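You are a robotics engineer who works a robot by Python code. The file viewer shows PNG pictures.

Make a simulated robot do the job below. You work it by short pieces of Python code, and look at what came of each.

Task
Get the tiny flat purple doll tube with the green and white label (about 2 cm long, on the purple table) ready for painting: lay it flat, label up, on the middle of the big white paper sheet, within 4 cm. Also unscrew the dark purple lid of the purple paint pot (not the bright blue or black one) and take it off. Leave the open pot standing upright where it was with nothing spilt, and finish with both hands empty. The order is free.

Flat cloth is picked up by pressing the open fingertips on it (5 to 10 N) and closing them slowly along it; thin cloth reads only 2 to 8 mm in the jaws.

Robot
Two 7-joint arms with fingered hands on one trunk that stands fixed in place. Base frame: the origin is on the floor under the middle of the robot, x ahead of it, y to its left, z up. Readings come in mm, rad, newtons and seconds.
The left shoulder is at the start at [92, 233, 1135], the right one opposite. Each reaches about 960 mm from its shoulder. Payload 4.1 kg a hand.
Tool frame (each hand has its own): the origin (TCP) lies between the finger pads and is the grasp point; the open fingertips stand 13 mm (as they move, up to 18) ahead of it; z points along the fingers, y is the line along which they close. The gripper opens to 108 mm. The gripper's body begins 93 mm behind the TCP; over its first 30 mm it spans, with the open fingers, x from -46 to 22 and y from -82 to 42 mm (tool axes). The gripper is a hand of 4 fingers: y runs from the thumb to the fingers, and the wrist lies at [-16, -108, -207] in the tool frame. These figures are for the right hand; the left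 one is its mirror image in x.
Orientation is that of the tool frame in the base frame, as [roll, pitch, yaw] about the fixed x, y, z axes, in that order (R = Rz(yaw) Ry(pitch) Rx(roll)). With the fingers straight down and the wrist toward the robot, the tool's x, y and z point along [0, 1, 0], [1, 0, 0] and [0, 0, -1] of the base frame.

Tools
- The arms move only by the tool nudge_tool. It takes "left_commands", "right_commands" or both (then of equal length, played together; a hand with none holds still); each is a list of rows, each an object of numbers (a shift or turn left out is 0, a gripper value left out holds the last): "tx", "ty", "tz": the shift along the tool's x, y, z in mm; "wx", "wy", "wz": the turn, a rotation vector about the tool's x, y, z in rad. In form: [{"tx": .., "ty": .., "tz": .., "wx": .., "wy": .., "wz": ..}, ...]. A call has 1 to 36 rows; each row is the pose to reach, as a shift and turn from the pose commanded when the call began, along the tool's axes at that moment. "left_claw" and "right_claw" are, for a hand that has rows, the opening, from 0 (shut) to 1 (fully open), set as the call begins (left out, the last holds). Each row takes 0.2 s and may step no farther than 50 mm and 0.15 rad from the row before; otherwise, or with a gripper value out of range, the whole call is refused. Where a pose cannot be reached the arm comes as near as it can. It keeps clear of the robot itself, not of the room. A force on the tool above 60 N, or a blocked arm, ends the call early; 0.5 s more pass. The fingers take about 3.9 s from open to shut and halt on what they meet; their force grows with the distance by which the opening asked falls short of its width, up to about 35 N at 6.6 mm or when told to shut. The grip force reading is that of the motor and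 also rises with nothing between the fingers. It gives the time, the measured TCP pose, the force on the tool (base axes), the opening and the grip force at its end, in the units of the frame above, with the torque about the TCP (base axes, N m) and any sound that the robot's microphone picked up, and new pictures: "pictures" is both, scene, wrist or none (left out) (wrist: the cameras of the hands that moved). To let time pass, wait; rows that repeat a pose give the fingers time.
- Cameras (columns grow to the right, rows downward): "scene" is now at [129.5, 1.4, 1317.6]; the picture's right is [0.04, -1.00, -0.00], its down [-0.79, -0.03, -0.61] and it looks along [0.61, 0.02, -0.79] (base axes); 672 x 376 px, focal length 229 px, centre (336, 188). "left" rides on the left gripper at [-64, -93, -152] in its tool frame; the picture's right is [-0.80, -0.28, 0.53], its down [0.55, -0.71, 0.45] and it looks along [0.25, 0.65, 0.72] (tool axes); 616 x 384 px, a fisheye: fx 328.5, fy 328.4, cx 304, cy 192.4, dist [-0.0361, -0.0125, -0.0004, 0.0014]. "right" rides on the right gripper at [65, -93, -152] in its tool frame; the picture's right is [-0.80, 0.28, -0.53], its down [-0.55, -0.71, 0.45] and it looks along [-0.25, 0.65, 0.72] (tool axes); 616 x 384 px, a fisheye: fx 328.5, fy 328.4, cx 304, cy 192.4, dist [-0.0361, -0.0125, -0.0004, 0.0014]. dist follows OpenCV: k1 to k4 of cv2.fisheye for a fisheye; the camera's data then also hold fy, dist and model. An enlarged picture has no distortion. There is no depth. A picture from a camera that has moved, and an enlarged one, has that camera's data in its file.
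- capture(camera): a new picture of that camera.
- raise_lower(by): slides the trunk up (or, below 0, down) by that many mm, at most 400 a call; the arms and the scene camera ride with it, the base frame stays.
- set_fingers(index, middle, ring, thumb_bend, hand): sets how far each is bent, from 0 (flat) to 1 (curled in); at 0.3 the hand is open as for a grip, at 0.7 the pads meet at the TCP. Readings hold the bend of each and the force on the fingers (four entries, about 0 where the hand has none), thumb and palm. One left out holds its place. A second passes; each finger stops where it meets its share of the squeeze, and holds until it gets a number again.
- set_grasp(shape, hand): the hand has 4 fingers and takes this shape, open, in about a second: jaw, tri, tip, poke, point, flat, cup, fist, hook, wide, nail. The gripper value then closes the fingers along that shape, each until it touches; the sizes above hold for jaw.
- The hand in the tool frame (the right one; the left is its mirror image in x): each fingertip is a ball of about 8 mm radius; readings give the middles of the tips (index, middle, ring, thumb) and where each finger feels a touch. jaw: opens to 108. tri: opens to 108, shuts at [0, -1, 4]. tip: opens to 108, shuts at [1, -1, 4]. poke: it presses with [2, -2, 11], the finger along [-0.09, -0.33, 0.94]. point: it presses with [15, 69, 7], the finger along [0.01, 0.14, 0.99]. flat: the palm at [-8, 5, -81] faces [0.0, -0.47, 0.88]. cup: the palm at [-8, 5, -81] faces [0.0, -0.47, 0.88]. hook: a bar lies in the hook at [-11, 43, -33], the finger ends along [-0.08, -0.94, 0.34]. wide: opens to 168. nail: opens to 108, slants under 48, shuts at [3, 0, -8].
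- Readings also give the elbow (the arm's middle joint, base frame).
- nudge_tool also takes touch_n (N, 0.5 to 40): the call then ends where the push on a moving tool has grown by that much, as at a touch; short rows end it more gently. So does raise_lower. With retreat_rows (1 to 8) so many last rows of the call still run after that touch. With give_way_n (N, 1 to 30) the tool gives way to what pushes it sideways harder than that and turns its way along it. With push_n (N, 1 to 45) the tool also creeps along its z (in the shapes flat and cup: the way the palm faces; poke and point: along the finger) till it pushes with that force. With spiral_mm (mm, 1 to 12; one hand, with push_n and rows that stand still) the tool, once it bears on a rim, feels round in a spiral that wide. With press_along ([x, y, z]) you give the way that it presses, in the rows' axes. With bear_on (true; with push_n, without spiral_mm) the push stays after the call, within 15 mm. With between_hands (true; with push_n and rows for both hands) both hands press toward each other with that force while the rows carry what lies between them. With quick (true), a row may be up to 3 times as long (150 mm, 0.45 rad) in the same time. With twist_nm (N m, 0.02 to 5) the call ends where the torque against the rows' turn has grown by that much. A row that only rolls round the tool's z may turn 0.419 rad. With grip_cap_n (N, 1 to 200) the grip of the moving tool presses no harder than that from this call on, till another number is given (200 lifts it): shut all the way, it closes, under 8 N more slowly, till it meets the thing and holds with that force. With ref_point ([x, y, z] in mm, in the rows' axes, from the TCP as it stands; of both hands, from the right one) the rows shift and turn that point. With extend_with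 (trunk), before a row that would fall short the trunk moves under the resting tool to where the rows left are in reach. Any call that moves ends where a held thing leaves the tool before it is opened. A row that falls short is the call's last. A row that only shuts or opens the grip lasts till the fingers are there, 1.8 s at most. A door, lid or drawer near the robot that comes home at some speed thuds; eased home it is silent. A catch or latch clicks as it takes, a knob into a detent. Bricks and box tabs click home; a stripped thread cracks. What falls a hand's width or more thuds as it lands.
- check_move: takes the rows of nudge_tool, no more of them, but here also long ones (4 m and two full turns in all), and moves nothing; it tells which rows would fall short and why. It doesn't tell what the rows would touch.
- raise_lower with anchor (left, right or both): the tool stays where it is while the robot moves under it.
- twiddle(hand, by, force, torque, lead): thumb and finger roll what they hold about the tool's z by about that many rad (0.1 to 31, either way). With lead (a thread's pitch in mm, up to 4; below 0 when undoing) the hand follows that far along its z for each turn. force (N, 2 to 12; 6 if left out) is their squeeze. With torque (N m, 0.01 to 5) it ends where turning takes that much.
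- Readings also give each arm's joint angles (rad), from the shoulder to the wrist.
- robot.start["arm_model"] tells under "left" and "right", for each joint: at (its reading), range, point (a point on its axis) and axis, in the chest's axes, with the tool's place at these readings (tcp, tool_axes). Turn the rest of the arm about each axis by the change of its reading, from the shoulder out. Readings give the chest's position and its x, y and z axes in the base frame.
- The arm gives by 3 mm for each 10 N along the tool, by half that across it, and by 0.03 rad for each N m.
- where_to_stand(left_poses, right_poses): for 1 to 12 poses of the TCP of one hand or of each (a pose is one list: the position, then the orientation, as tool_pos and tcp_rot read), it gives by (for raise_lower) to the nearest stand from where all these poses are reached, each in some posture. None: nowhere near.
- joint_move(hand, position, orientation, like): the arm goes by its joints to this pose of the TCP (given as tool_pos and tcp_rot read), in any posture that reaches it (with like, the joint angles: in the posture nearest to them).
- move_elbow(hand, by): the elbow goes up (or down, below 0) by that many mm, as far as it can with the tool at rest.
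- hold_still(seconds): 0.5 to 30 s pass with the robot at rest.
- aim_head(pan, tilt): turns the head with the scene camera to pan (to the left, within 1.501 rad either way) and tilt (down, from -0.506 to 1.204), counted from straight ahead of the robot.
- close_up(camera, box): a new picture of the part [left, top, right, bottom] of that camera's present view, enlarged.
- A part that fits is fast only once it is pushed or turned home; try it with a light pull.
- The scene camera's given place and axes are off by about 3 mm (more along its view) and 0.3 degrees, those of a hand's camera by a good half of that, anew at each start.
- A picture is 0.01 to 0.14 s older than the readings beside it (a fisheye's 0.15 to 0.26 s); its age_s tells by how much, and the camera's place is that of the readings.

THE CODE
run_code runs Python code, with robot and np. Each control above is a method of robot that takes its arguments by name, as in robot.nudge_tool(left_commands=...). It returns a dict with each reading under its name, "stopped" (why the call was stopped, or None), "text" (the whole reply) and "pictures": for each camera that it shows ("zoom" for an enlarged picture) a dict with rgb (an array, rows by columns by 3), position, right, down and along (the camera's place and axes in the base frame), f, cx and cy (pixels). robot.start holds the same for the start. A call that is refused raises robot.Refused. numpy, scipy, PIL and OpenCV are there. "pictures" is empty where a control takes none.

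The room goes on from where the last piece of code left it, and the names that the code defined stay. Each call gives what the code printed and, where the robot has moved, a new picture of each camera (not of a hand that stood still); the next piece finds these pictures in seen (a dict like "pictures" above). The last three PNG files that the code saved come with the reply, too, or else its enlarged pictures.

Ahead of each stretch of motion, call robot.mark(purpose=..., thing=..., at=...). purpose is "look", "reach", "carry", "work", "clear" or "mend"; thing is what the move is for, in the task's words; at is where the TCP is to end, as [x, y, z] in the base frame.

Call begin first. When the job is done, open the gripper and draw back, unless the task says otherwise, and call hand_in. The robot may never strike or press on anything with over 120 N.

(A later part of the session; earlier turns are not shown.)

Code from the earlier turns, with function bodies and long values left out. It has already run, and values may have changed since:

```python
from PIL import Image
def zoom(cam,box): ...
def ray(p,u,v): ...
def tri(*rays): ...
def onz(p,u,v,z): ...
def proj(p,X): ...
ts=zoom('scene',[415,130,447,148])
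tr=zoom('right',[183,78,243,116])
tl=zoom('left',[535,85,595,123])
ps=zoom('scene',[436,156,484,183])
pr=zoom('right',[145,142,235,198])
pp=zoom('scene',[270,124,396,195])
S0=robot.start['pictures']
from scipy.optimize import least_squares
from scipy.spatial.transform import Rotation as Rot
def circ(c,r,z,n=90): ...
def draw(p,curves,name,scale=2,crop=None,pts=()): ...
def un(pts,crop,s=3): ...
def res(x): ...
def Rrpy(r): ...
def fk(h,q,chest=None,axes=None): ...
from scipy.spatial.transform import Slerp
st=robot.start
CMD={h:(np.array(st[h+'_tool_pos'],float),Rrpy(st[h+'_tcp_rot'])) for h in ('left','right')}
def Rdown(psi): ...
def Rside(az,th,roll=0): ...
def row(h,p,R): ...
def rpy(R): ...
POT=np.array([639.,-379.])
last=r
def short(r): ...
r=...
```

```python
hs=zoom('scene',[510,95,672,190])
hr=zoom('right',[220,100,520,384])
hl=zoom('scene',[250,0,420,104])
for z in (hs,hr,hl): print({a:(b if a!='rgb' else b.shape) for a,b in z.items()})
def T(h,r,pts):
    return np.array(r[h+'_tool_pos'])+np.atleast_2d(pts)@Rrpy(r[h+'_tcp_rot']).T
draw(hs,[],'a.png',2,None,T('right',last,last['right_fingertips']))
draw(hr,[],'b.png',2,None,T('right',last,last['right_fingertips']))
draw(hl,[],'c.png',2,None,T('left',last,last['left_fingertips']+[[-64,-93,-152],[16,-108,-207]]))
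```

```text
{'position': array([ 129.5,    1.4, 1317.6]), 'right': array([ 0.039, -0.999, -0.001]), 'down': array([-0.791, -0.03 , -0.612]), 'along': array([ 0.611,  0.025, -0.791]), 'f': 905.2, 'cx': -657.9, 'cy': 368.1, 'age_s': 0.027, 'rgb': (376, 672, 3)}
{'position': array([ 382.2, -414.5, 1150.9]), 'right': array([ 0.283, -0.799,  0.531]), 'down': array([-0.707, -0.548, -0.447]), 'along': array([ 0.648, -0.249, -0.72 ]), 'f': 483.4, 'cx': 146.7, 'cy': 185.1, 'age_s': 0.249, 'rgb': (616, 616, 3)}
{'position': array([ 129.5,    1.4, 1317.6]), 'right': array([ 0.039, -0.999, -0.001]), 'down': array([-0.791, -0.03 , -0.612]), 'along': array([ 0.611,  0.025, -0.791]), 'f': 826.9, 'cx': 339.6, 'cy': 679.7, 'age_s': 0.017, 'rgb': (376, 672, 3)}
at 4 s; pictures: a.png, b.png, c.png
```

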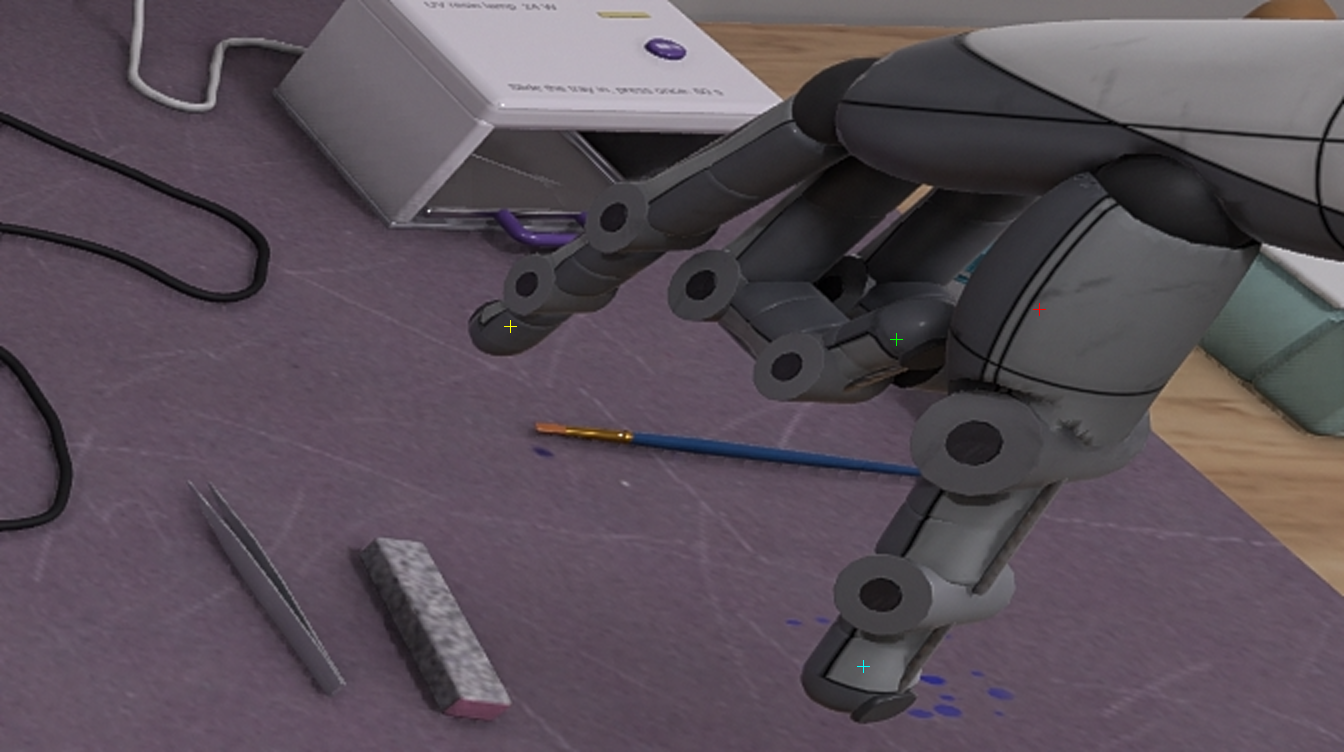

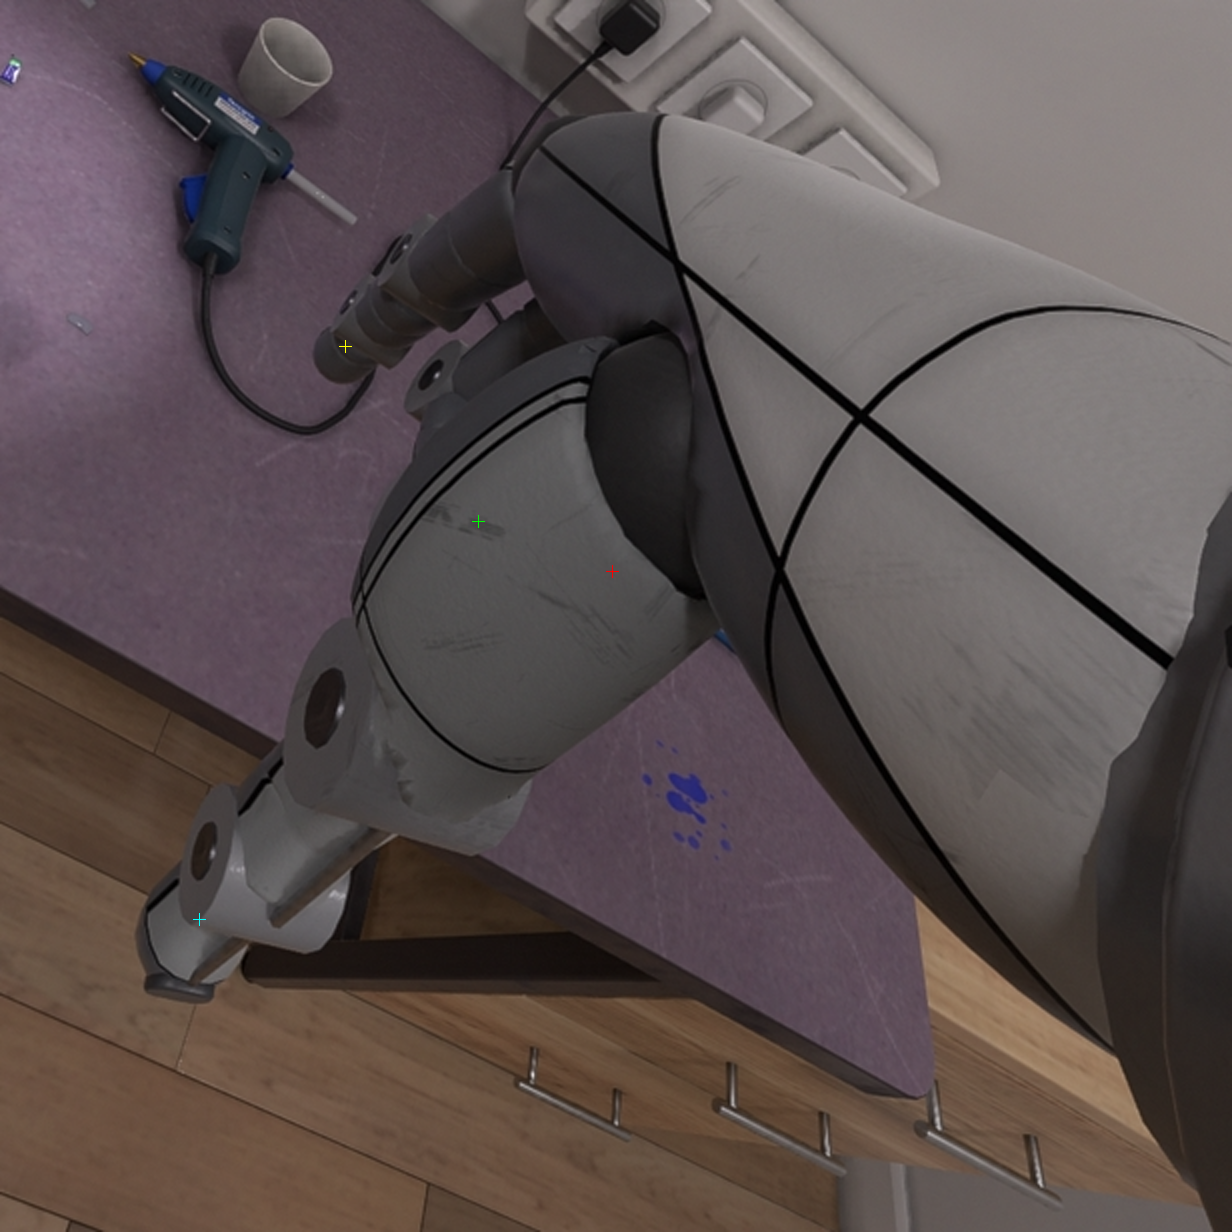

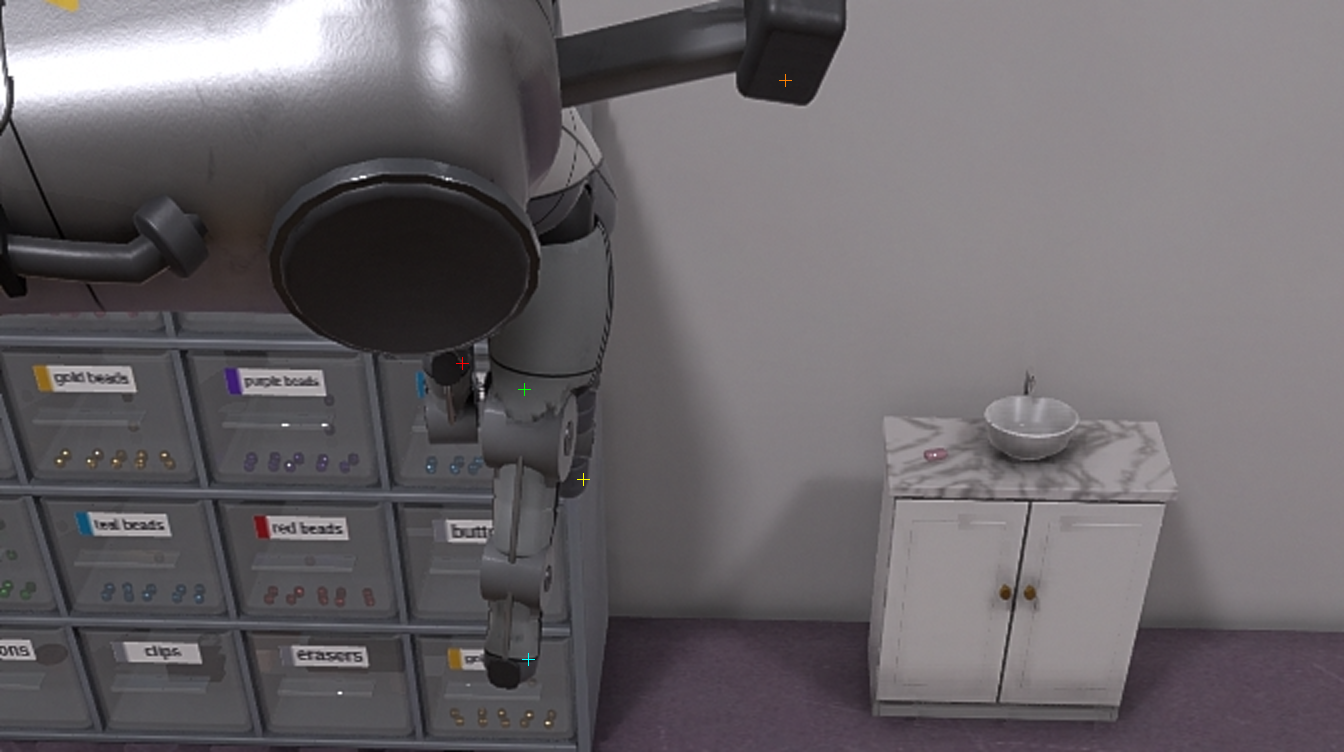

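```python
cs=zoom('scene',[350,98,450,154])
cr=zoom('right',[110,0,260,110])
cl=zoom('left',[400,45,560,185])
```

```text
at 6 s; pictures: 041_zoom.png, 042_zoom.png, 043_zoom.png
```

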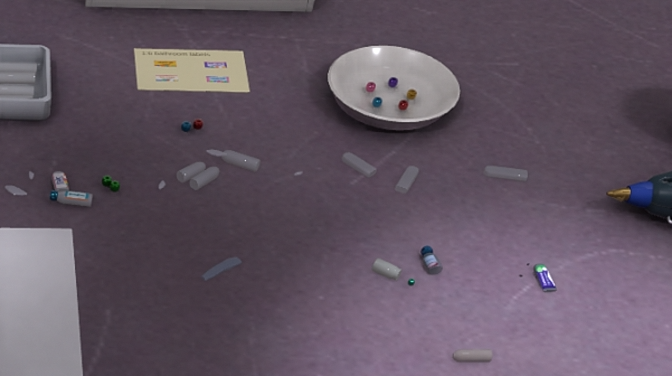

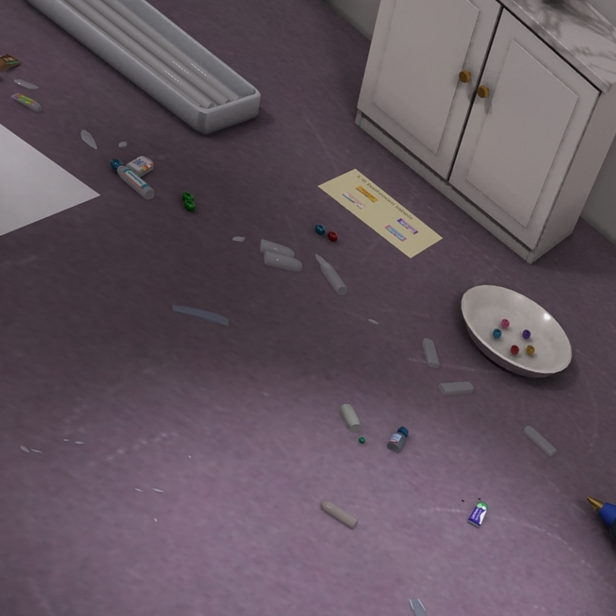

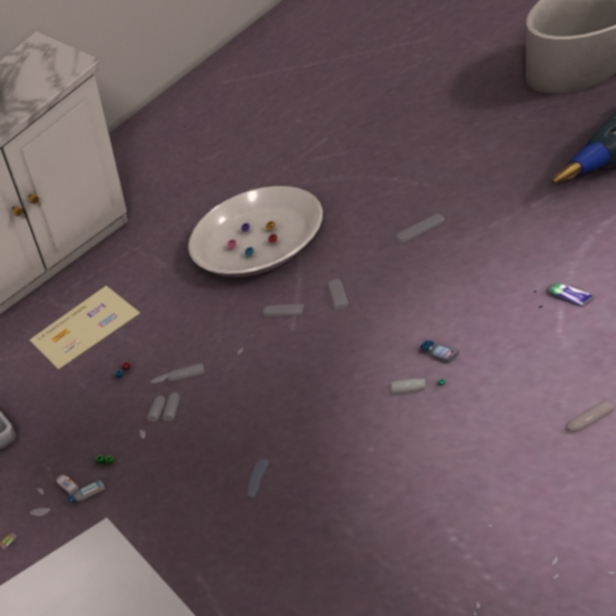

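```python
def corr(p,e):
    q=dict(p);M=np.stack([p['right'],p['down'],p['along']],1)
    q['position']=np.array(p['position'])+M@e[:3]
    M=M@Rot.from_rotvec(e[3:]/1000).as_matrix()
    q['right'],q['down'],q['along']=M.T
    return q
H2=lambda u,v:((u+.5)/2-.5,(v+.5)/2-.5)
# name: (on table?, [(cam,pic,u,v)...])
OBS={
'dot1':(1,[('scene',ts,298,161),('right',tr,328,279.5),('left',tl,193,337.5)]),
'dot2':(1,[('scene',ts,281,188.5),('right',tr,285.5,284),('left',tl,202.5,362)]),
'bead':(0,[('scene',ts,19.5,204),('right',tr,26,129),('left',tl,39.5,486)]),
'green':(0,[('scene',ts,326,173.5),('right',tr,328.5,296.5),('left',tl,231.5,335.5)]),
'pb':(1,[('scene',cs,72,229),('right',cr,100,195),('left',cl,107.5,518)]),
'pc':(1,[('scene',pp,505,348),('left',S0['left'],543,326),('right',S0['right'],18,103)]),
'pa':(1,[('scene',pp,185.5,39),('left',S0['left'],333,251)]),
'l1':(1,[('scene',cs,134.5,48),('right',cr,355.5,169),('left',cl,30,339.5)]),
'l2':(1,[('scene',cs,242.5,51),('right',cr,442,237.5),('left',cl,106.5,286)]),
'l3':(1,[('scene',cs,249.5,92.5),('right',cr,410.5,257),('left',cl,139.5,313)]),
'l4':(1,[('scene',cs,137.5,89.5),('right',cr,318,186),('left',cl,58,368.5)]),
'red':(0,[('scene',cs,198,124.5),('right',cr,332.5,236),('left',cl,126,366.5)]),
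'pur':(0,[('scene',cs,393,82.5),('right',cr,526.5,334.5),('left',cl,245.5,227.5)]),
'gun':(0,[('scene',cs,607.5,195),('right',cr,587.5,498.5),('left',cl,554.5,181)]),
'lidc':(0,[('scene',ps,*proj(ps,[639.615,-377.444,793.434])[0]),('right',pr,*proj(pr,[638.533,-379.925,793.434])[0])]),
'tmcp':(0,[('scene',hs,*H2(974,443)),('right',hr,*H2(325,708))]),
'tip':(0,[('scene',hs,*H2(880,594)),('right',hr,*H2(204,851))]),
'mpip':(0,[('scene',hs,*H2(701,286)),('right',hr,*H2(431,375))]),
'ipip':(0,[('scene',hs,*H2(613,215)),('right',hr,*H2(397,248))]),
'idip':(0,[('scene',hs,*H2(526,285)),('right',hr,*H2(348,302))]),
}
CAMS=['scene','right','left']
SIG={'scene':np.array([2,2,3.5,4,4,4]),'right':np.array([1.2,1.2,2,2.5,2.5,2.5]),'left':np.array([1.2,1.2,2,2.5,2.5,2.5])}
def BA(zprior=None):
    global E,PT,ZT
    names=list(OBS)
    X0=np.concatenate([tri(*[ray(p,u,v) for c,p,u,v in OBS[n][1]])[0] for n in names])
    def f(x):
        e={c:x[6*i:6*i+6] for i,c in enumerate(CAMS)};out=[e[c]/SIG[c] for c in CAMS]
        for j,n in enumerate(names):
            X=x[19+3*j:22+3*j]
            for c,p,u,v in OBS[n][1]:
                out.append((proj(corr(p,e[c]),X)[0]-[u,v])/np.hypot(0.8,p['f']*0.0005))
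            if OBS[n][0]: out.append([(X[2]-x[18])/0.3])
        if zprior: out.append([(x[18]-zprior[0])/zprior[1]])
        return np.concatenate(out)
    s=least_squares(f,np.r_[np.zeros(18),750,X0])
    E={c:s.x[6*i:6*i+6] for i,c in enumerate(CAMS)};ZT=s.x[18];PT={n:s.x[19+3*j:22+3*j] for j,n in enumerate(names)}
    cov=np.linalg.inv(s.jac.T@s.jac)
    print('rms',np.sqrt(np.mean(s.fun**2)),'table',ZT,'+-',np.sqrt(cov[18,18]));print(E)
BA()
for n,X in PT.items(): print(n,X, (X-last['right_tool_pos'])@Rrpy(last['right_tcp_rot']) if X[2]>900 else '')
Rt=Rrpy(last['right_tcp_rot']);pt=np.array(last['right_tool_pos'])
def onx(p,u,v,x):
    o,d=ray(p,u,v);o=(o-pt)@Rt;d=d@Rt;return o+d*(x-o[0])/d[0]
hsc=corr(hs,E['scene'])
for n,(u,v,x) in dict(mdip=(786,367,-2),rpip=(832,288,-20),imcp=(845,100,10),tcmc=(1170,195,8),tmeta=(1090,310,0),itip=(505,327,1),ttip=(850,670,-7)).items(): print(n,onx(hsc,*H2(u,v),x))
```

```text
rms 0.36602554710936563 table 749.7877497956964 +- 2.552944729546695
{'scene': array([ 2.202,  0.03 ,  3.438, -0.172,  3.457, -0.396]), 'right': array([ 0.773, -0.073, -1.21 ,  0.11 ,  1.17 ,  1.793]), 'left': array([-0.698,  1.061,  1.258, -1.888, -1.448,  1.504])}
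dot1 [ 822.577 -325.748  749.761] 
dot2 [ 812.572 -319.657  749.807] 
bead [ 803.197 -257.122  750.919] 
green [ 813.825 -329.238  753.357] 
pb [843.302 -70.545 749.749] 
pc [564.764 -75.854 749.814] 
pa [839.586 145.461 749.77 ] 
l1 [1026.725 -115.915  749.796] 
l2 [1026.135 -185.414  749.855] 
l3 [ 981.594 -185.342  749.808] 
l4 [ 981.823 -115.546  749.729] 
red [ 943.565 -149.832  751.637] 
pur [ 986.581 -274.256  755.494] 
gun [ 869.981 -377.026  762.572] 
lidc [ 639.139 -380.448  794.03 ] 
tmcp [ 428.413 -467.836 1054.427] [ 10.28  -47.07  -53.532]
tip [ 418.009 -474.665 1019.234] [  3.384 -57.419 -18.336]
mpip [ 509.512 -483.006 1031.501] [ -4.951  34.062 -30.765]
ipip [ 524.574 -464.073 1039.828] [ 13.995  49.115 -39.078]
idip [ 532.732 -468.824 1012.978] [  9.189  57.314 -12.251]
mdip [ -2.      1.332 -32.775]
rpip [-20.     22.076 -39.842]
imcp [ 10.     31.996 -82.768]
tcmc [   8.     -29.52  -101.881]
tmeta [  0.    -32.825 -76.99 ]
itip [ 1.    59.589  3.444]
ttip [ -7.    -61.178   2.654]
at 6 s; pictures: none, as the robot has not moved
```

```python
POT=np.array([639.1,-380.4])
def caps(h,w):
    s=(w-40)/65.
    def m(a,b): return np.array(a)+s*(np.array(b)-np.array(a))
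    it=m((1,28,6),(1,61,3.5));idp=m((2,33,-10),(2,57,-12.5));ip=m((5,40,-36),(5,49,-39));im=(9,32,-82)
    tt=m((-2,-28,5),(-7.6,-61,1.5));ti=m((-2,-33,-15),(-6.5,-55,-18));tm=m((-.5,-36,-51),(-1.5,-44,-53));tc=(3,-28,-98)
    C=[('itip',it,idp,8.3),('idip',idp,idp,10.5),('imid',idp,ip,9),('ipip',ip,ip,12),('iprox',ip,im,11),
       ('ttip',tt,ti,9),('tip',ti,ti,13),('tmid',ti,tm,10.5),('tmcp',tm,tm,16),('tmeta',tm*0.7+np.array(tc)*0.3,tc,20),
       ('mprox',(-11,35,-78),(-12,34,-31),11),('mmid',(-12,34,-31),(-10,1,-33),10.5),
       ('rprox',(-30,32,-82),(-28.5,22,-40),12),('rmid',(-28.5,22,-40),(-27,-6,-44),11),
       ('palm1',(9,27,-88),(0,-50,-145),18),('palm2',(-33,27,-88),(-32,-50,-145),18),
       ('base',(-16,-75,-163),(-16,-108,-207),45),('cam',(68,-100,-160),(68,-100,-160),24),('camarm',(68,-100,-160),(0,-90,-170),10)]
    k=np.array([1 if h=='right' else -1,1,1])
    return [(n,np.array(a)*k,np.array(b)*k,r) for n,a,b,r in C]
def balls(h,p,R,w):
    P=[];Rr=[];N=[]
    for n,a,b,r in caps(h,w):
        k=int(np.linalg.norm(a-b)/4)+1
        for t in np.linspace(0,1,k): P.append(a+t*(b-a));Rr.append(r);N.append(n)
    return p+np.array(P)@R.T,np.array(Rr),N
def clear(A,B):
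    D=np.linalg.norm(A[0][:,None]-B[0][None],axis=2)-A[1][:,None]-B[1][None]
    i,j=np.unravel_index(D.argmin(),D.shape);return round(float(D[i,j]),1),A[2][i],B[2][j]
def tclear(A):
    D=A[0][:,2]-A[1]-750;i=D.argmin();return round(float(D[i]),1),A[2][i]
def Rlean(psi,lam):
    return Rdown(psi)@Rot.from_rotvec([0,np.radians(lam),0]).as_matrix()
for th in (28,32,36):
    RL=Rside(-75,th,2);pl=np.array([*POT,764.])-RL@[0.5,0,5.5];A=balls('left',pl,RL,42)
    print('th',th,'table',tclear(A))
    for lam in (0,20,30,40):
        out=[]
        for psi in range(-120,106,15):
            R=Rlean(psi,lam);p=np.array([*POT,789.])-R@[-.5,0,5.5]
            out.append(min(clear(A,balls('right',p,R,w))[0] for w in (36,46)))
        print(' lam',lam,dict(zip(range(-120,106,15),out)))
```

```text
th 28 table (-0.6, 'rprox')
 lam 0 {-120: -0.4, -105: 0.1, -90: -1.4, -75: -1.6, -60: 1.8, -45: 2.6, -30: -0.4, -15: -1.6, 0: 1.0, 15: -0.8, 30: -3.9, 45: -4.1, 60: -0.5, 75: 0.0, 90: -1.5, 105: -1.9}
 lam 20 {-120: -0.6, -105: -0.6, -90: -2.1, -75: -2.2, -60: 1.3, -45: 2.1, -30: -1.1, -15: -2.3, 0: 0.5, 15: -0.3, 30: -3.4, 45: -3.7, 60: -0.3, 75: 0.5, 90: -1.1, 105: -1.4}
 lam 30 {-120: -0.8, -105: -4.6, -90: -24.6, -75: -20.5, -60: 1.1, -45: 1.9, -30: -1.4, -15: -2.6, 0: 0.2, 15: -0.1, 30: -3.2, 45: -3.5, 60: -0.5, 75: 0.4, 90: -0.8, 105: -1.2}
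 lam 40 {-120: -6.4, -105: -28.1, -90: -53.3, -75: -27.1, -60: -0.8, -45: 1.6, -30: -1.7, -15: -3.0, 0: -0.1, 15: 0.2, 30: -2.9, 45: -3.4, 60: -0.9, 75: -1.5, 90: -1.0, 105: -4.5}
th 32 table (2.9, 'ttip')
 lam 0 {-120: -1.0, -105: -2.5, -90: -4.1, -75: -4.3, -60: -0.5, -45: 1.3, -30: -1.9, -15: -2.9, 0: -0.4, 15: -1.9, 30: -4.9, 45: -5.2, 60: -1.2, 75: -2.5, 90: -4.2, 105: -4.6}
 lam 20 {-120: -1.2, -105: -3.1, -90: -4.7, -75: -12.4, -60: -5.5, -45: 0.4, -30: -2.3, -15: -3.6, 0: -0.9, 15: -1.4, 30: -4.4, 45: -4.8, 60: -2.5, 75: -2.1, 90: -3.7, 105: -4.2}
 lam 30 {-120: -2.8, -105: -6.6, -90: -31.8, -75: -32.9, -60: -8.2, -45: -0.3, -30: -2.6, -15: -3.9, 0: -1.2, 15: -1.2, 30: -4.1, 45: -4.7, 60: -3.0, 75: -1.8, 90: -3.5, 105: -3.9}
 lam 40 {-120: -10.6, -105: -25.2, -90: -60.4, -75: -37.3, -60: -3.7, -45: -0.8, -30: -2.8, -15: -4.3, 0: -1.5, 15: -0.9, 30: -3.9, 45: -4.5, 60: -3.5, 75: -3.5, 90: -3.8, 105: -8.2}
th 36 table (3.0, 'ttip')
 lam 0 {-120: -3.7, -105: -5.1, -90: -6.8, -75: -7.0, -60: -2.8, -45: -1.1, -30: -3.4, -15: -4.2, 0: -1.8, 15: -2.9, 30: -5.8, 45: -6.1, 60: -3.2, 75: -5.0, 90: -6.8, 105: -7.3}
 lam 20 {-120: -3.0, -105: -5.7, -90: -7.4, -75: -21.3, -60: -17.4, -45: -2.8, -30: -3.9, -15: -4.9, 0: -2.3, 15: -2.5, 30: -5.3, 45: -5.8, 60: -4.8, 75: -4.6, 90: -6.4, 105: -6.9}
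 lam 30 {-120: -7.3, -105: -6.0, -90: -35.3, -75: -44.9, -60: -20.3, -45: -3.5, -30: -4.1, -15: -5.2, 0: -2.6, 15: -2.3, 30: -5.1, 45: -5.7, 60: -5.5, 75: -4.4, 90: -6.2, 105: -6.7}
 lam 40 {-120: -14.6, -105: -25.7, -90: -55.0, -75: -45.4, -60: -8.7, -45: -3.9, -30: -4.2, -15: -5.6, 0: -2.9, 15: -2.0, 30: -4.8, 45: -5.6, 60: -6.0, 75: -5.2, 90: -6.6, 105: -11.7}
at 6 s; pictures: none, as the robot has not moved
```

```python
PS=list(range(-120,76,15))
def Rball(psi,lam,w,z):
    R=Rlean(psi,lam);return balls('right',np.array([*POT,z])-R@[-.5,0,5.5],R,w)
for ht,th,roll in ((762,35,0),(762,34,2),(763,32,4),(764,30,6),(765,28,8)):
    RL=Rside(-75,th,roll);pl=np.array([*POT,ht])-RL@[0.5,0,5.5];A=balls('left',pl,RL,42)
    print(ht,th,roll,'table',tclear(A))
    for lam in (0,20):
        print('  lam',lam,[(psi,clear(A,Rball(psi,lam,36,789.5))[0]) for psi in PS])
    print('   open',[(psi,clear(A,Rball(psi,0,46,789.5))[0]) for psi in PS])
    print('   ',[clear(A,Rball(psi,0,46,789.5))[1:] for psi in PS])
    big=lambda B:tuple([np.array(x)[[n in('base','cam','camarm','palm1','palm2','tmeta','tmcp','iprox') for n in B[2]]] for x in B])
    for lam in (0,20):print('   big',lam,[(psi,clear(A,big(Rball(psi,lam,46,789.5)))[0]) for psi in PS])
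```

```text
762 35 0 table (2.0, 'ttip')
  lam 0 [(-120, 2.4), (-105, 0.5), (-90, -1.5), (-75, -2.0), (-60, 0.7), (-45, 2.4), (-30, 0.6), (-15, -0.9), (0, -0.8), (15, 1.4), (30, -0.3), (45, 0.5), (60, 2.8), (75, 0.4)]
  lam 20 [(-120, 2.6), (-105, 0.2), (-90, -11.0), (-75, -23.2), (-60, -16.3), (-45, 1.0), (-30, 0.3), (-15, -1.2), (0, 0.4), (15, 1.8), (30, 0.2), (45, 0.8), (60, 1.5), (75, 0.7)]
   open [(-120, -0.3), (-105, -2.0), (-90, -3.7), (-75, -4.0), (-60, -0.2), (-45, -0.8), (-30, -2.7), (-15, -2.8), (0, -0.8), (15, 0.4), (30, -2.5), (45, -3.4), (60, -0.3), (75, -2.1)]
    [('iprox', 'tip'), ('mmid', 'ttip'), ('mmid', 'ttip'), ('mmid', 'ttip'), ('mmid', 'ttip'), ('tmeta', 'tip'), ('tmid', 'ttip'), ('tip', 'ttip'), ('cam', 'cam'), ('idip', 'itip'), ('imid', 'itip'), ('imid', 'itip'), ('iprox', 'idip'), ('mmid', 'itip')]
   big 0 [(-120, 16.5), (-105, 12.2), (-90, 11.8), (-75, 14.5), (-60, 15.3), (-45, 8.2), (-30, 10.1), (-15, 16.8), (0, -0.8), (15, 2.3), (30, 19.1), (45, 13.3), (60, 9.8), (75, 6.8)]
   big 20 [(-120, 5.7), (-105, 8.5), (-90, -11.0), (-75, -23.2), (-60, -16.3), (-45, 4.5), (-30, 20.4), (-15, 22.2), (0, 36.0), (15, 33.8), (30, 26.7), (45, 20.7), (60, 14.4), (75, 9.8)]
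762 34 2 table (0.9, 'ttip')
  lam 0 [(-120, 1.6), (-105, 0.8), (-90, -0.9), (-75, -1.4), (-60, 1.1), (-45, 4.2), (-30, 2.0), (-15, 0.6), (0, 2.1), (15, 0.6), (30, -1.3), (45, -0.5), (60, 1.8), (75, 0.7)]
  lam 20 [(-120, 1.7), (-105, 0.5), (-90, -3.6), (-75, -15.5), (-60, -9.9), (-45, 2.9), (-30, 1.6), (-15, 0.2), (0, 1.8), (15, 1.0), (30, -0.8), (45, -0.1), (60, 0.6), (75, 1.1)]
   open [(-120, -1.1), (-105, -1.7), (-90, -3.2), (-75, -3.4), (-60, 0.1), (-45, 1.0), (-30, -1.1), (-15, -1.3), (0, 1.0), (15, -0.4), (30, -3.2), (45, -4.3), (60, -1.2), (75, -1.8)]
    [('ipip', 'ttip'), ('mmid', 'ttip'), ('mmid', 'ttip'), ('mmid', 'ttip'), ('mmid', 'ttip'), ('tmeta', 'tip'), ('tmid', 'ttip'), ('tip', 'ttip'), ('tip', 'ttip'), ('idip', 'itip'), ('imid', 'itip'), ('imid', 'itip'), ('iprox', 'idip'), ('mmid', 'itip')]
   big 0 [(-120, 17.6), (-105, 13.0), (-90, 12.0), (-75, 14.8), (-60, 18.7), (-45, 15.9), (-30, 17.3), (-15, 23.6), (0, 6.5), (15, 8.4), (30, 19.0), (45, 13.3), (60, 9.7), (75, 7.3)]
   big 20 [(-120, 6.0), (-105, 8.8), (-90, -3.6), (-75, -15.5), (-60, -9.9), (-45, 9.3), (-30, 26.0), (-15, 29.2), (0, 41.3), (15, 33.6), (30, 26.4), (45, 20.7), (60, 14.4), (75, 9.7)]
763 32 4 table (0.9, 'ttip')
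  lam 0 [(-120, 0.8), (-105, 1.0), (-90, -0.5), (-75, -0.9), (-60, 1.4), (-45, 6.1), (-30, 2.8), (-15, 1.5), (0, 3.0), (15, -0.7), (30, -2.9), (45, -1.6), (60, 0.7), (75, 0.9)]
  lam 20 [(-120, 1.0), (-105, 0.7), (-90, -0.8), (-75, -6.1), (-60, -0.9), (-45, 5.1), (-30, 2.4), (-15, 1.1), (0, 2.7), (15, -0.3), (30, -2.4), (45, -1.3), (60, -0.3), (75, 1.2)]
   open [(-120, -1.7), (-105, -1.6), (-90, -2.8), (-75, -3.0), (-60, 0.3), (-45, 3.1), (-30, 0.2), (-15, -0.4), (0, 1.9), (15, -1.6), (30, -4.7), (45, -5.4), (60, -1.9), (75, -1.6)]
    [('ipip', 'ttip'), ('mmid', 'ttip'), ('mmid', 'ttip'), ('mmid', 'ttip'), ('mmid', 'ttip'), ('tmid', 'ttip'), ('tmid', 'ttip'), ('tip', 'ttip'), ('tip', 'ttip'), ('idip', 'itip'), ('idip', 'itip'), ('imid', 'itip'), ('ipip', 'idip'), ('mmid', 'itip')]
   big 0 [(-120, 19.9), (-105, 14.9), (-90, 13.5), (-75, 16.0), (-60, 21.2), (-45, 21.0), (-30, 22.8), (-15, 26.8), (0, 15.1), (15, 17.0), (30, 19.1), (45, 13.6), (60, 10.0), (75, 8.9)]
   big 20 [(-120, 7.5), (-105, 10.0), (-90, 4.5), (-75, -6.1), (-60, -0.9), (-45, 17.2), (-30, 28.5), (-15, 36.8), (0, 41.3), (15, 33.4), (30, 26.1), (45, 20.1), (60, 14.7), (75, 10.1)]
764 30 6 table (0.8, 'ttip')
  lam 0 [(-120, -0.2), (-105, 1.1), (-90, -0.1), (-75, -0.4), (-60, 1.8), (-45, 6.4), (-30, 3.5), (-15, 2.3), (0, 3.3), (15, -1.8), (30, -4.4), (45, -3.0), (60, -0.3), (75, 1.1)]
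  lam 20 [(-120, -0.1), (-105, 0.8), (-90, -0.5), (-75, -0.7), (-60, 1.5), (-45, 6.2), (-30, 3.2), (-15, 2.0), (0, 3.4), (15, -1.5), (30, -3.9), (45, -2.5), (60, -1.0), (75, 0.8)]
   open [(-120, -2.8), (-105, -1.5), (-90, -2.6), (-75, -2.6), (-60, 0.6), (-45, 4.3), (-30, 1.5), (-15, 0.5), (0, 2.8), (15, -2.8), (30, -6.3), (45, -6.8), (60, -3.0), (75, -1.6)]
    [('imid', 'ttip'), ('mmid', 'ttip'), ('mmid', 'ttip'), ('mmid', 'ttip'), ('mmid', 'ttip'), ('tmid', 'ttip'), ('tmid', 'ttip'), ('tip', 'ttip'), ('tip', 'ttip'), ('idip', 'itip'), ('idip', 'itip'), ('imid', 'itip'), ('ipip', 'idip'), ('mmid', 'itip')]
   big 0 [(-120, 21.0), (-105, 16.8), (-90, 15.0), (-75, 17.2), (-60, 22.4), (-45, 24.1), (-30, 25.7), (-15, 29.5), (0, 23.9), (15, 23.9), (30, 18.5), (45, 13.8), (60, 10.4), (75, 10.4)]
   big 20 [(-120, 9.1), (-105, 11.1), (-90, 12.8), (-75, 3.2), (-60, 8.2), (-45, 24.3), (-30, 31.0), (-15, 39.2), (0, 40.6), (15, 33.4), (30, 25.8), (45, 19.5), (60, 14.8), (75, 10.4)]
765 28 8 table (0.8, 'ttip')
  lam 0 [(-120, -1.1), (-105, 1.3), (-90, 0.1), (-75, 0.1), (-60, 2.2), (-45, 6.7), (-30, 4.3), (-15, 3.2), (0, 2.0), (15, -2.8), (30, -5.8), (45, -4.5), (60, -1.1), (75, 1.2)]
  lam 20 [(-120, -1.2), (-105, 1.0), (-90, -0.2), (-75, -0.2), (-60, 1.9), (-45, 6.5), (-30, 4.0), (-15, 2.8), (0, 2.4), (15, -2.6), (30, -5.4), (45, -4.1), (60, -1.5), (75, -0.1)]
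   open [(-120, -3.8), (-105, -1.5), (-90, -2.4), (-75, -2.2), (-60, 0.9), (-45, 5.4), (-30, 2.6), (-15, 1.4), (0, 2.5), (15, -3.8), (30, -7.9), (45, -7.9), (60, -3.9), (75, -1.6)]
    [('imid', 'ttip'), ('mmid', 'ttip'), ('mmid', 'ttip'), ('mmid', 'ttip'), ('mmid', 'ttip'), ('tmid', 'ttip'), ('tip', 'ttip'), ('tip', 'ttip'), ('itip', 'itip'), ('idip', 'itip'), ('idip', 'itip'), ('imid', 'itip'), ('ipip', 'idip'), ('mmid', 'itip')]
   big 0 [(-120, 21.4), (-105, 18.9), (-90, 16.7), (-75, 18.4), (-60, 23.6), (-45, 27.2), (-30, 28.5), (-15, 32.3), (0, 30.9), (15, 23.6), (30, 17.9), (45, 13.8), (60, 10.6), (75, 10.5)]
   big 20 [(-120, 10.9), (-105, 12.4), (-90, 18.1), (-75, 12.4), (-60, 17.3), (-45, 27.0), (-30, 33.6), (-15, 41.6), (0, 39.3), (15, 33.4), (30, 25.6), (45, 19.0), (60, 14.7), (75, 10.6)]
at 6 s; pictures: none, as the robot has not moved
```

```python
from scipy.interpolate import PchipInterpolator
def path(h,way,n,ease=True):
    """smooth path from the commanded pose through way=[(p,R),...] in n rows"""
    P=np.array([CMD[h][0]]+[np.array(w[0],float) for w in way]);Rs=Rot.from_matrix([CMD[h][1]]+[w[1] for w in way])
    d=np.maximum(np.linalg.norm(np.diff(P,axis=0),axis=1)/50,(Rs[:-1].inv()*Rs[1:]).magnitude()/0.15)+1e-6
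    s=np.r_[0,np.cumsum(d)];s/=s[-1]
    u=np.arange(1,n+1)/n
    if ease: u=0.5*u+0.5*(u*u*(3-2*u))
    u=np.clip(u,0,1)
    return list(zip(PchipInterpolator(s,P)(u),Slerp(s,Rs)(u).as_matrix()))
def steps(h,poses):
    P=np.array([CMD[h][0]]+[p for p,R in poses]);Rs=Rot.from_matrix([CMD[h][1]]+[R for p,R in poses])
    return np.linalg.norm(np.diff(P,axis=0),axis=1).max(),(Rs[:-1].inv()*Rs[1:]).magnitude().max()
def rows(h,poses): return [row(h,p,R) for p,R in poses]
def show(r,hs=('left','right')):
    print('t',r['t'],'stopped',r['stopped'],{k:r[k] for k in r if k not in last0 and k!='pictures'})
    for h in hs:
        print(' ',h,r[h+'_tool_pos'],r[h+'_tcp_rot'],'F',r[h+'_contact_force'],'T',r[h+'_torque'],'w',r[h+'_width'],'g',r[h+'_gripper_force'],'ff',r[h+'_finger forces'],'tips',r[h+'_fingertips'][0],r[h+'_fingertips'][3])
last0=set(robot.start)
def go(left=None,right=None,**kw):
    global last
    a={}
    if left: a['left_commands']=rows('left',left)
    if right: a['right_commands']=rows('right',right)
    r=robot.nudge_tool(**a,**kw);last=r
    for h,ps_ in (('left',left),('right',right)):
        if ps_:
            if r['stopped'] or 'push_n' in kw or 'give_way_n' in kw: CMD[h]=(np.array(r[h+'_tool_pos'],float),Rrpy(r[h+'_tcp_rot']))
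            else: CMD[h]=(np.array(ps_[-1][0],float),ps_[-1][1])
    show(r);return r
def Lpose(az,th=33,roll=2.5,ht=763,c=None,off=(0.5,0,5.5)):
    R=Rside(az,th,roll);return np.array([*(POT if c is None else c),ht])-R@np.array(off),R
for az in (-85,-80,-75):
    pl,RL=Lpose(az)
    for p0 in (az-30,az):
        L=path('left',[(pl-65*RL[:,2],RL)],16)
        Rr=path('right',[([*POT,875],Rdown(p0))],16)
        psis=list(range(p0,az+101,10))
        L2=L+[(pl,RL)]*(len(psis)+1);R2=Rr+[Rr[-1]]+[(np.array([*POT,795]),Rdown(p)) for p in psis]
        r=robot.check_move(left_commands=rows('left',L2),right_commands=rows('right',R2))
        print(az,p0,steps('left',L),steps('right',Rr),short(r))
        print('   clearance on the way',[clear(balls('left',*a,80),balls('right',*b,80))[0] for a,b in zip(L,Rr)])
```

```text
-85 -115 (np.float64(35.54613364057798), np.float64(0.07769719864270452)) (np.float64(17.813668041564696), np.float64(0.1563329706850283)) {}
   clearance on the way [378.0, 348.9, 315.0, 277.8, 239.4, 202.0, 168.7, 142.8, 127.7, 108.3, 92.5, 89.1, 83.1, 73.7, 56.9, 44.7]
-85 -85 (np.float64(35.54613364057798), np.float64(0.07769719864270452)) (np.float64(17.813668041564696), np.float64(0.11555470587335742)) {}
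   clearance on the way [380.3, 353.9, 322.9, 288.5, 252.0, 214.7, 178.6, 145.8, 119.3, 102.2, 96.6, 88.7, 81.6, 66.6, 60.4, 53.7]
-80 -110 (np.float64(35.63287937535798), np.float64(0.07838312178037105)) (np.float64(17.813668041564696), np.float64(0.14953659161738533)) {}
   clearance on the way [378.0, 348.7, 314.5, 277.0, 238.0, 199.6, 164.9, 137.5, 121.0, 104.7, 88.5, 85.0, 80.2, 71.3, 56.9, 44.7]
-80 -80 (np.float64(35.63287937535798), np.float64(0.07838312178037105)) (np.float64(17.813668041564696), np.float64(0.10875833155189224)) {}
   clearance on the way [380.2, 353.7, 322.6, 287.9, 250.9, 212.9, 175.9, 141.9, 114.1, 96.0, 90.3, 85.8, 78.8, 64.8, 59.4, 53.7]
-75 -105 (np.float64(35.75174452753092), np.float64(0.07959633544176381)) (np.float64(17.813668041564696), np.float64(0.14274021305635956)) {}
   clearance on the way [377.9, 348.4, 314.1, 276.1, 236.4, 197.1, 161.1, 132.0, 114.0, 101.0, 84.3, 80.6, 77.0, 68.9, 56.8, 44.7]
-75 -75 (np.float64(35.75174452753092), np.float64(0.07959633544176381)) (np.float64(17.813668041564696), np.float64(0.10196195863312563)) {}
   clearance on the way [380.1, 353.5, 322.1, 287.1, 249.6, 211.0, 173.0, 137.9, 108.8, 89.6, 83.7, 82.7, 75.9, 63.0, 58.2, 53.7]
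at 9 s; pictures: scene
```

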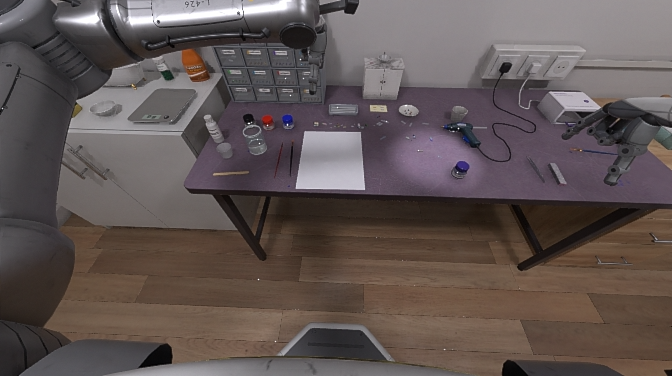

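```python
AZ=-78
pl,RL=Lpose(AZ)
L=path('left',[(pl-140*RL[:,2]+[0,0,10],Rside(AZ+8,40,2.5)),(pl-55*RL[:,2],RL)],17)
Rr=path('right',[([*POT,855],Rdown(AZ+5))],17)
print(steps('left',L),steps('right',Rr),[clear(balls('left',*a,80),balls('right',*b,80))[0] for a,b in zip(L,Rr)])
c=short(robot.check_move(left_commands=rows('left',L),right_commands=rows('right',Rr)));print(c)
if not c:
    robot.mark(purpose='reach',thing='purple paint pot and its dark purple lid',at=[float(v) for v in pl])
    r=go(L,Rr,left_claw=0.58,right_claw=0.48)
    print(r['left_joint angles'],r['left_elbow'],r['right_joint angles'],r['right_elbow'],r['chest position'],r['left_fingertips'],r['left_bend'],r['right_bend'])
    print(CMD['left'][0],rpy(CMD['left'][1]),CMD['right'][0],rpy(CMD['right'][1]))
```

```text
(np.float64(34.33945043129054), np.float64(0.08465785052691882)) (np.float64(17.658907905464517), np.float64(0.09363352652486037)) [378.3, 350.1, 317.7, 282.4, 245.3, 208.0, 171.8, 138.6, 110.9, 91.7, 83.9, 75.4, 67.9, 55.8, 47.3, 44.1, 39.7]
{}
t 18.3 stopped None {"left joints allow a turn about the tool's z of": [0.698, -0.873], "right joints allow a turn about the tool's z of": [0.873, -1.745]}
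  left [628.9, -330.9, 795.5] [3.059, 0.992, 1.715] F [0.6, -0.3, 0.0] T [-0.02, 0.0, -0.01] w 64.6 g 0.0 ff [0.0, 0.1, 0.0, 0.1, 0.0, 0.0] tips [0.5, 39.3, 3.9] [4.3, -39.9, 3.0]
  right [639.0, -381.0, 855.6] [-3.14, 0.001, 0.295] F [-0.1, 0.7, -0.1] T [0.0, -0.01, -0.01] w 51.5 g 0.1 ff [0.1, 0.0, 0.0, 0.1, 0.0, 0.0] tips [-0.3, 33.3, 4.2] [-3.5, -34.0, 3.7]
[1.052, 0.007, -1.449, 1.262, -0.164, -0.866, 2.648] [398.8, 151.2, 916.2] [1.29, 1.176, -1.478, 1.963, 1.044, -1.724, 2.372] [353.4, -518.3, 1142.7] [4.8, -1.9, 1114.3] [[0.5, 39.3, 3.9], [9.7, -3.9, -52.0], [27.1, -8.0, -60.4], [4.3, -39.9, 3.0]] [0.47, 0.93, 0.95, 0.44] [0.51, 0.93, 0.95, 0.51]
[ 627.183 -331.338  796.338] [3.062 0.993 1.713] [ 639.1 -380.4  855. ] [3.142 0.    0.297]
at 18 s; pictures: scene, right, left
```

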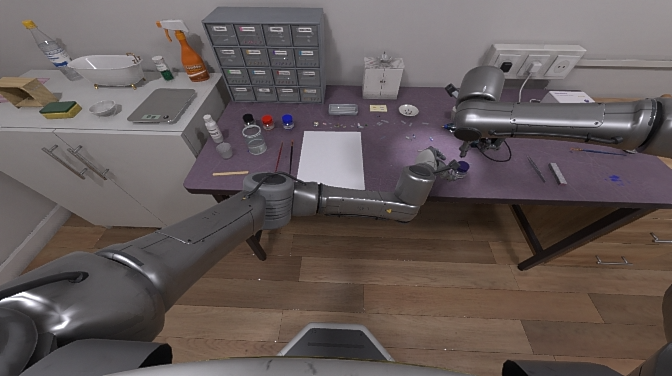

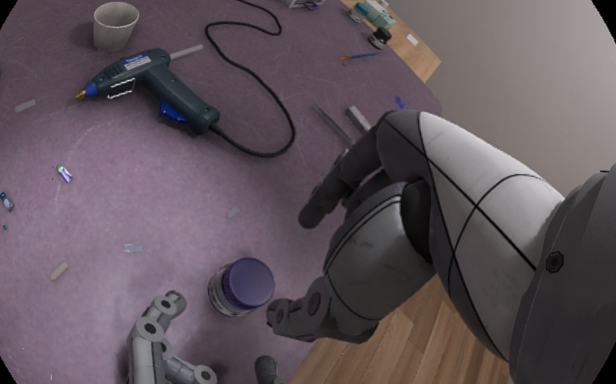

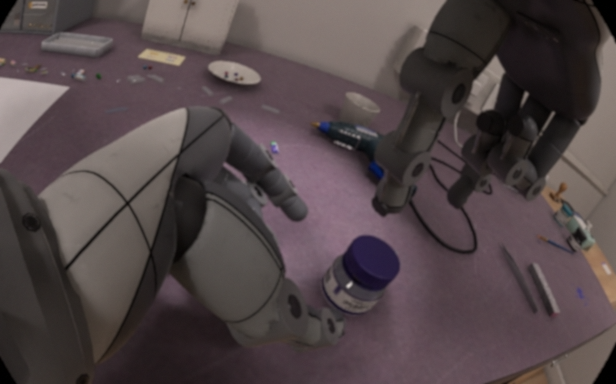

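```python
p2r=zoom('right',[195,240,290,330]);p2l=zoom('left',[312,228,408,322])
t2r=zoom('right',[35,145,95,205]);t2l=zoom('left',[245,120,305,180])
def potc(c,dz=0,z0=750): return [circ(c,18.4,z0+43.4+dz),circ(c,18.5,z0+33.8+dz),circ(c,21.45,z0+20.2),circ(c,21.45,z0+2.5)]
draw(corr(p2r,E['right']),potc(POT),'a.png',2,[60,60,560,560]);draw(corr(p2l,E['left']),potc(POT),'b.png',2,[60,60,560,560])
Image.fromarray(np.hstack([t2r['rgb'],t2l['rgb']])).save('c.png')
for n in ('dot1','dot2','green'): print(n,proj(corr(t2r,E['right']),PT[n]),proj(corr(t2l,E['left']),PT[n])+[616,0])
print(t2r['f'],t2l['f'])
```

```text
dot1 [[244.204 263.732]] [[888.243 253.772]]
dot2 [[244.711 339.143]] [[851.264 277.83 ]]
green [[317.16  285.965]] [[918.904 270.64 ]]
1590.3 2297.9
at 18 s; pictures: a.png, b.png, c.png
```

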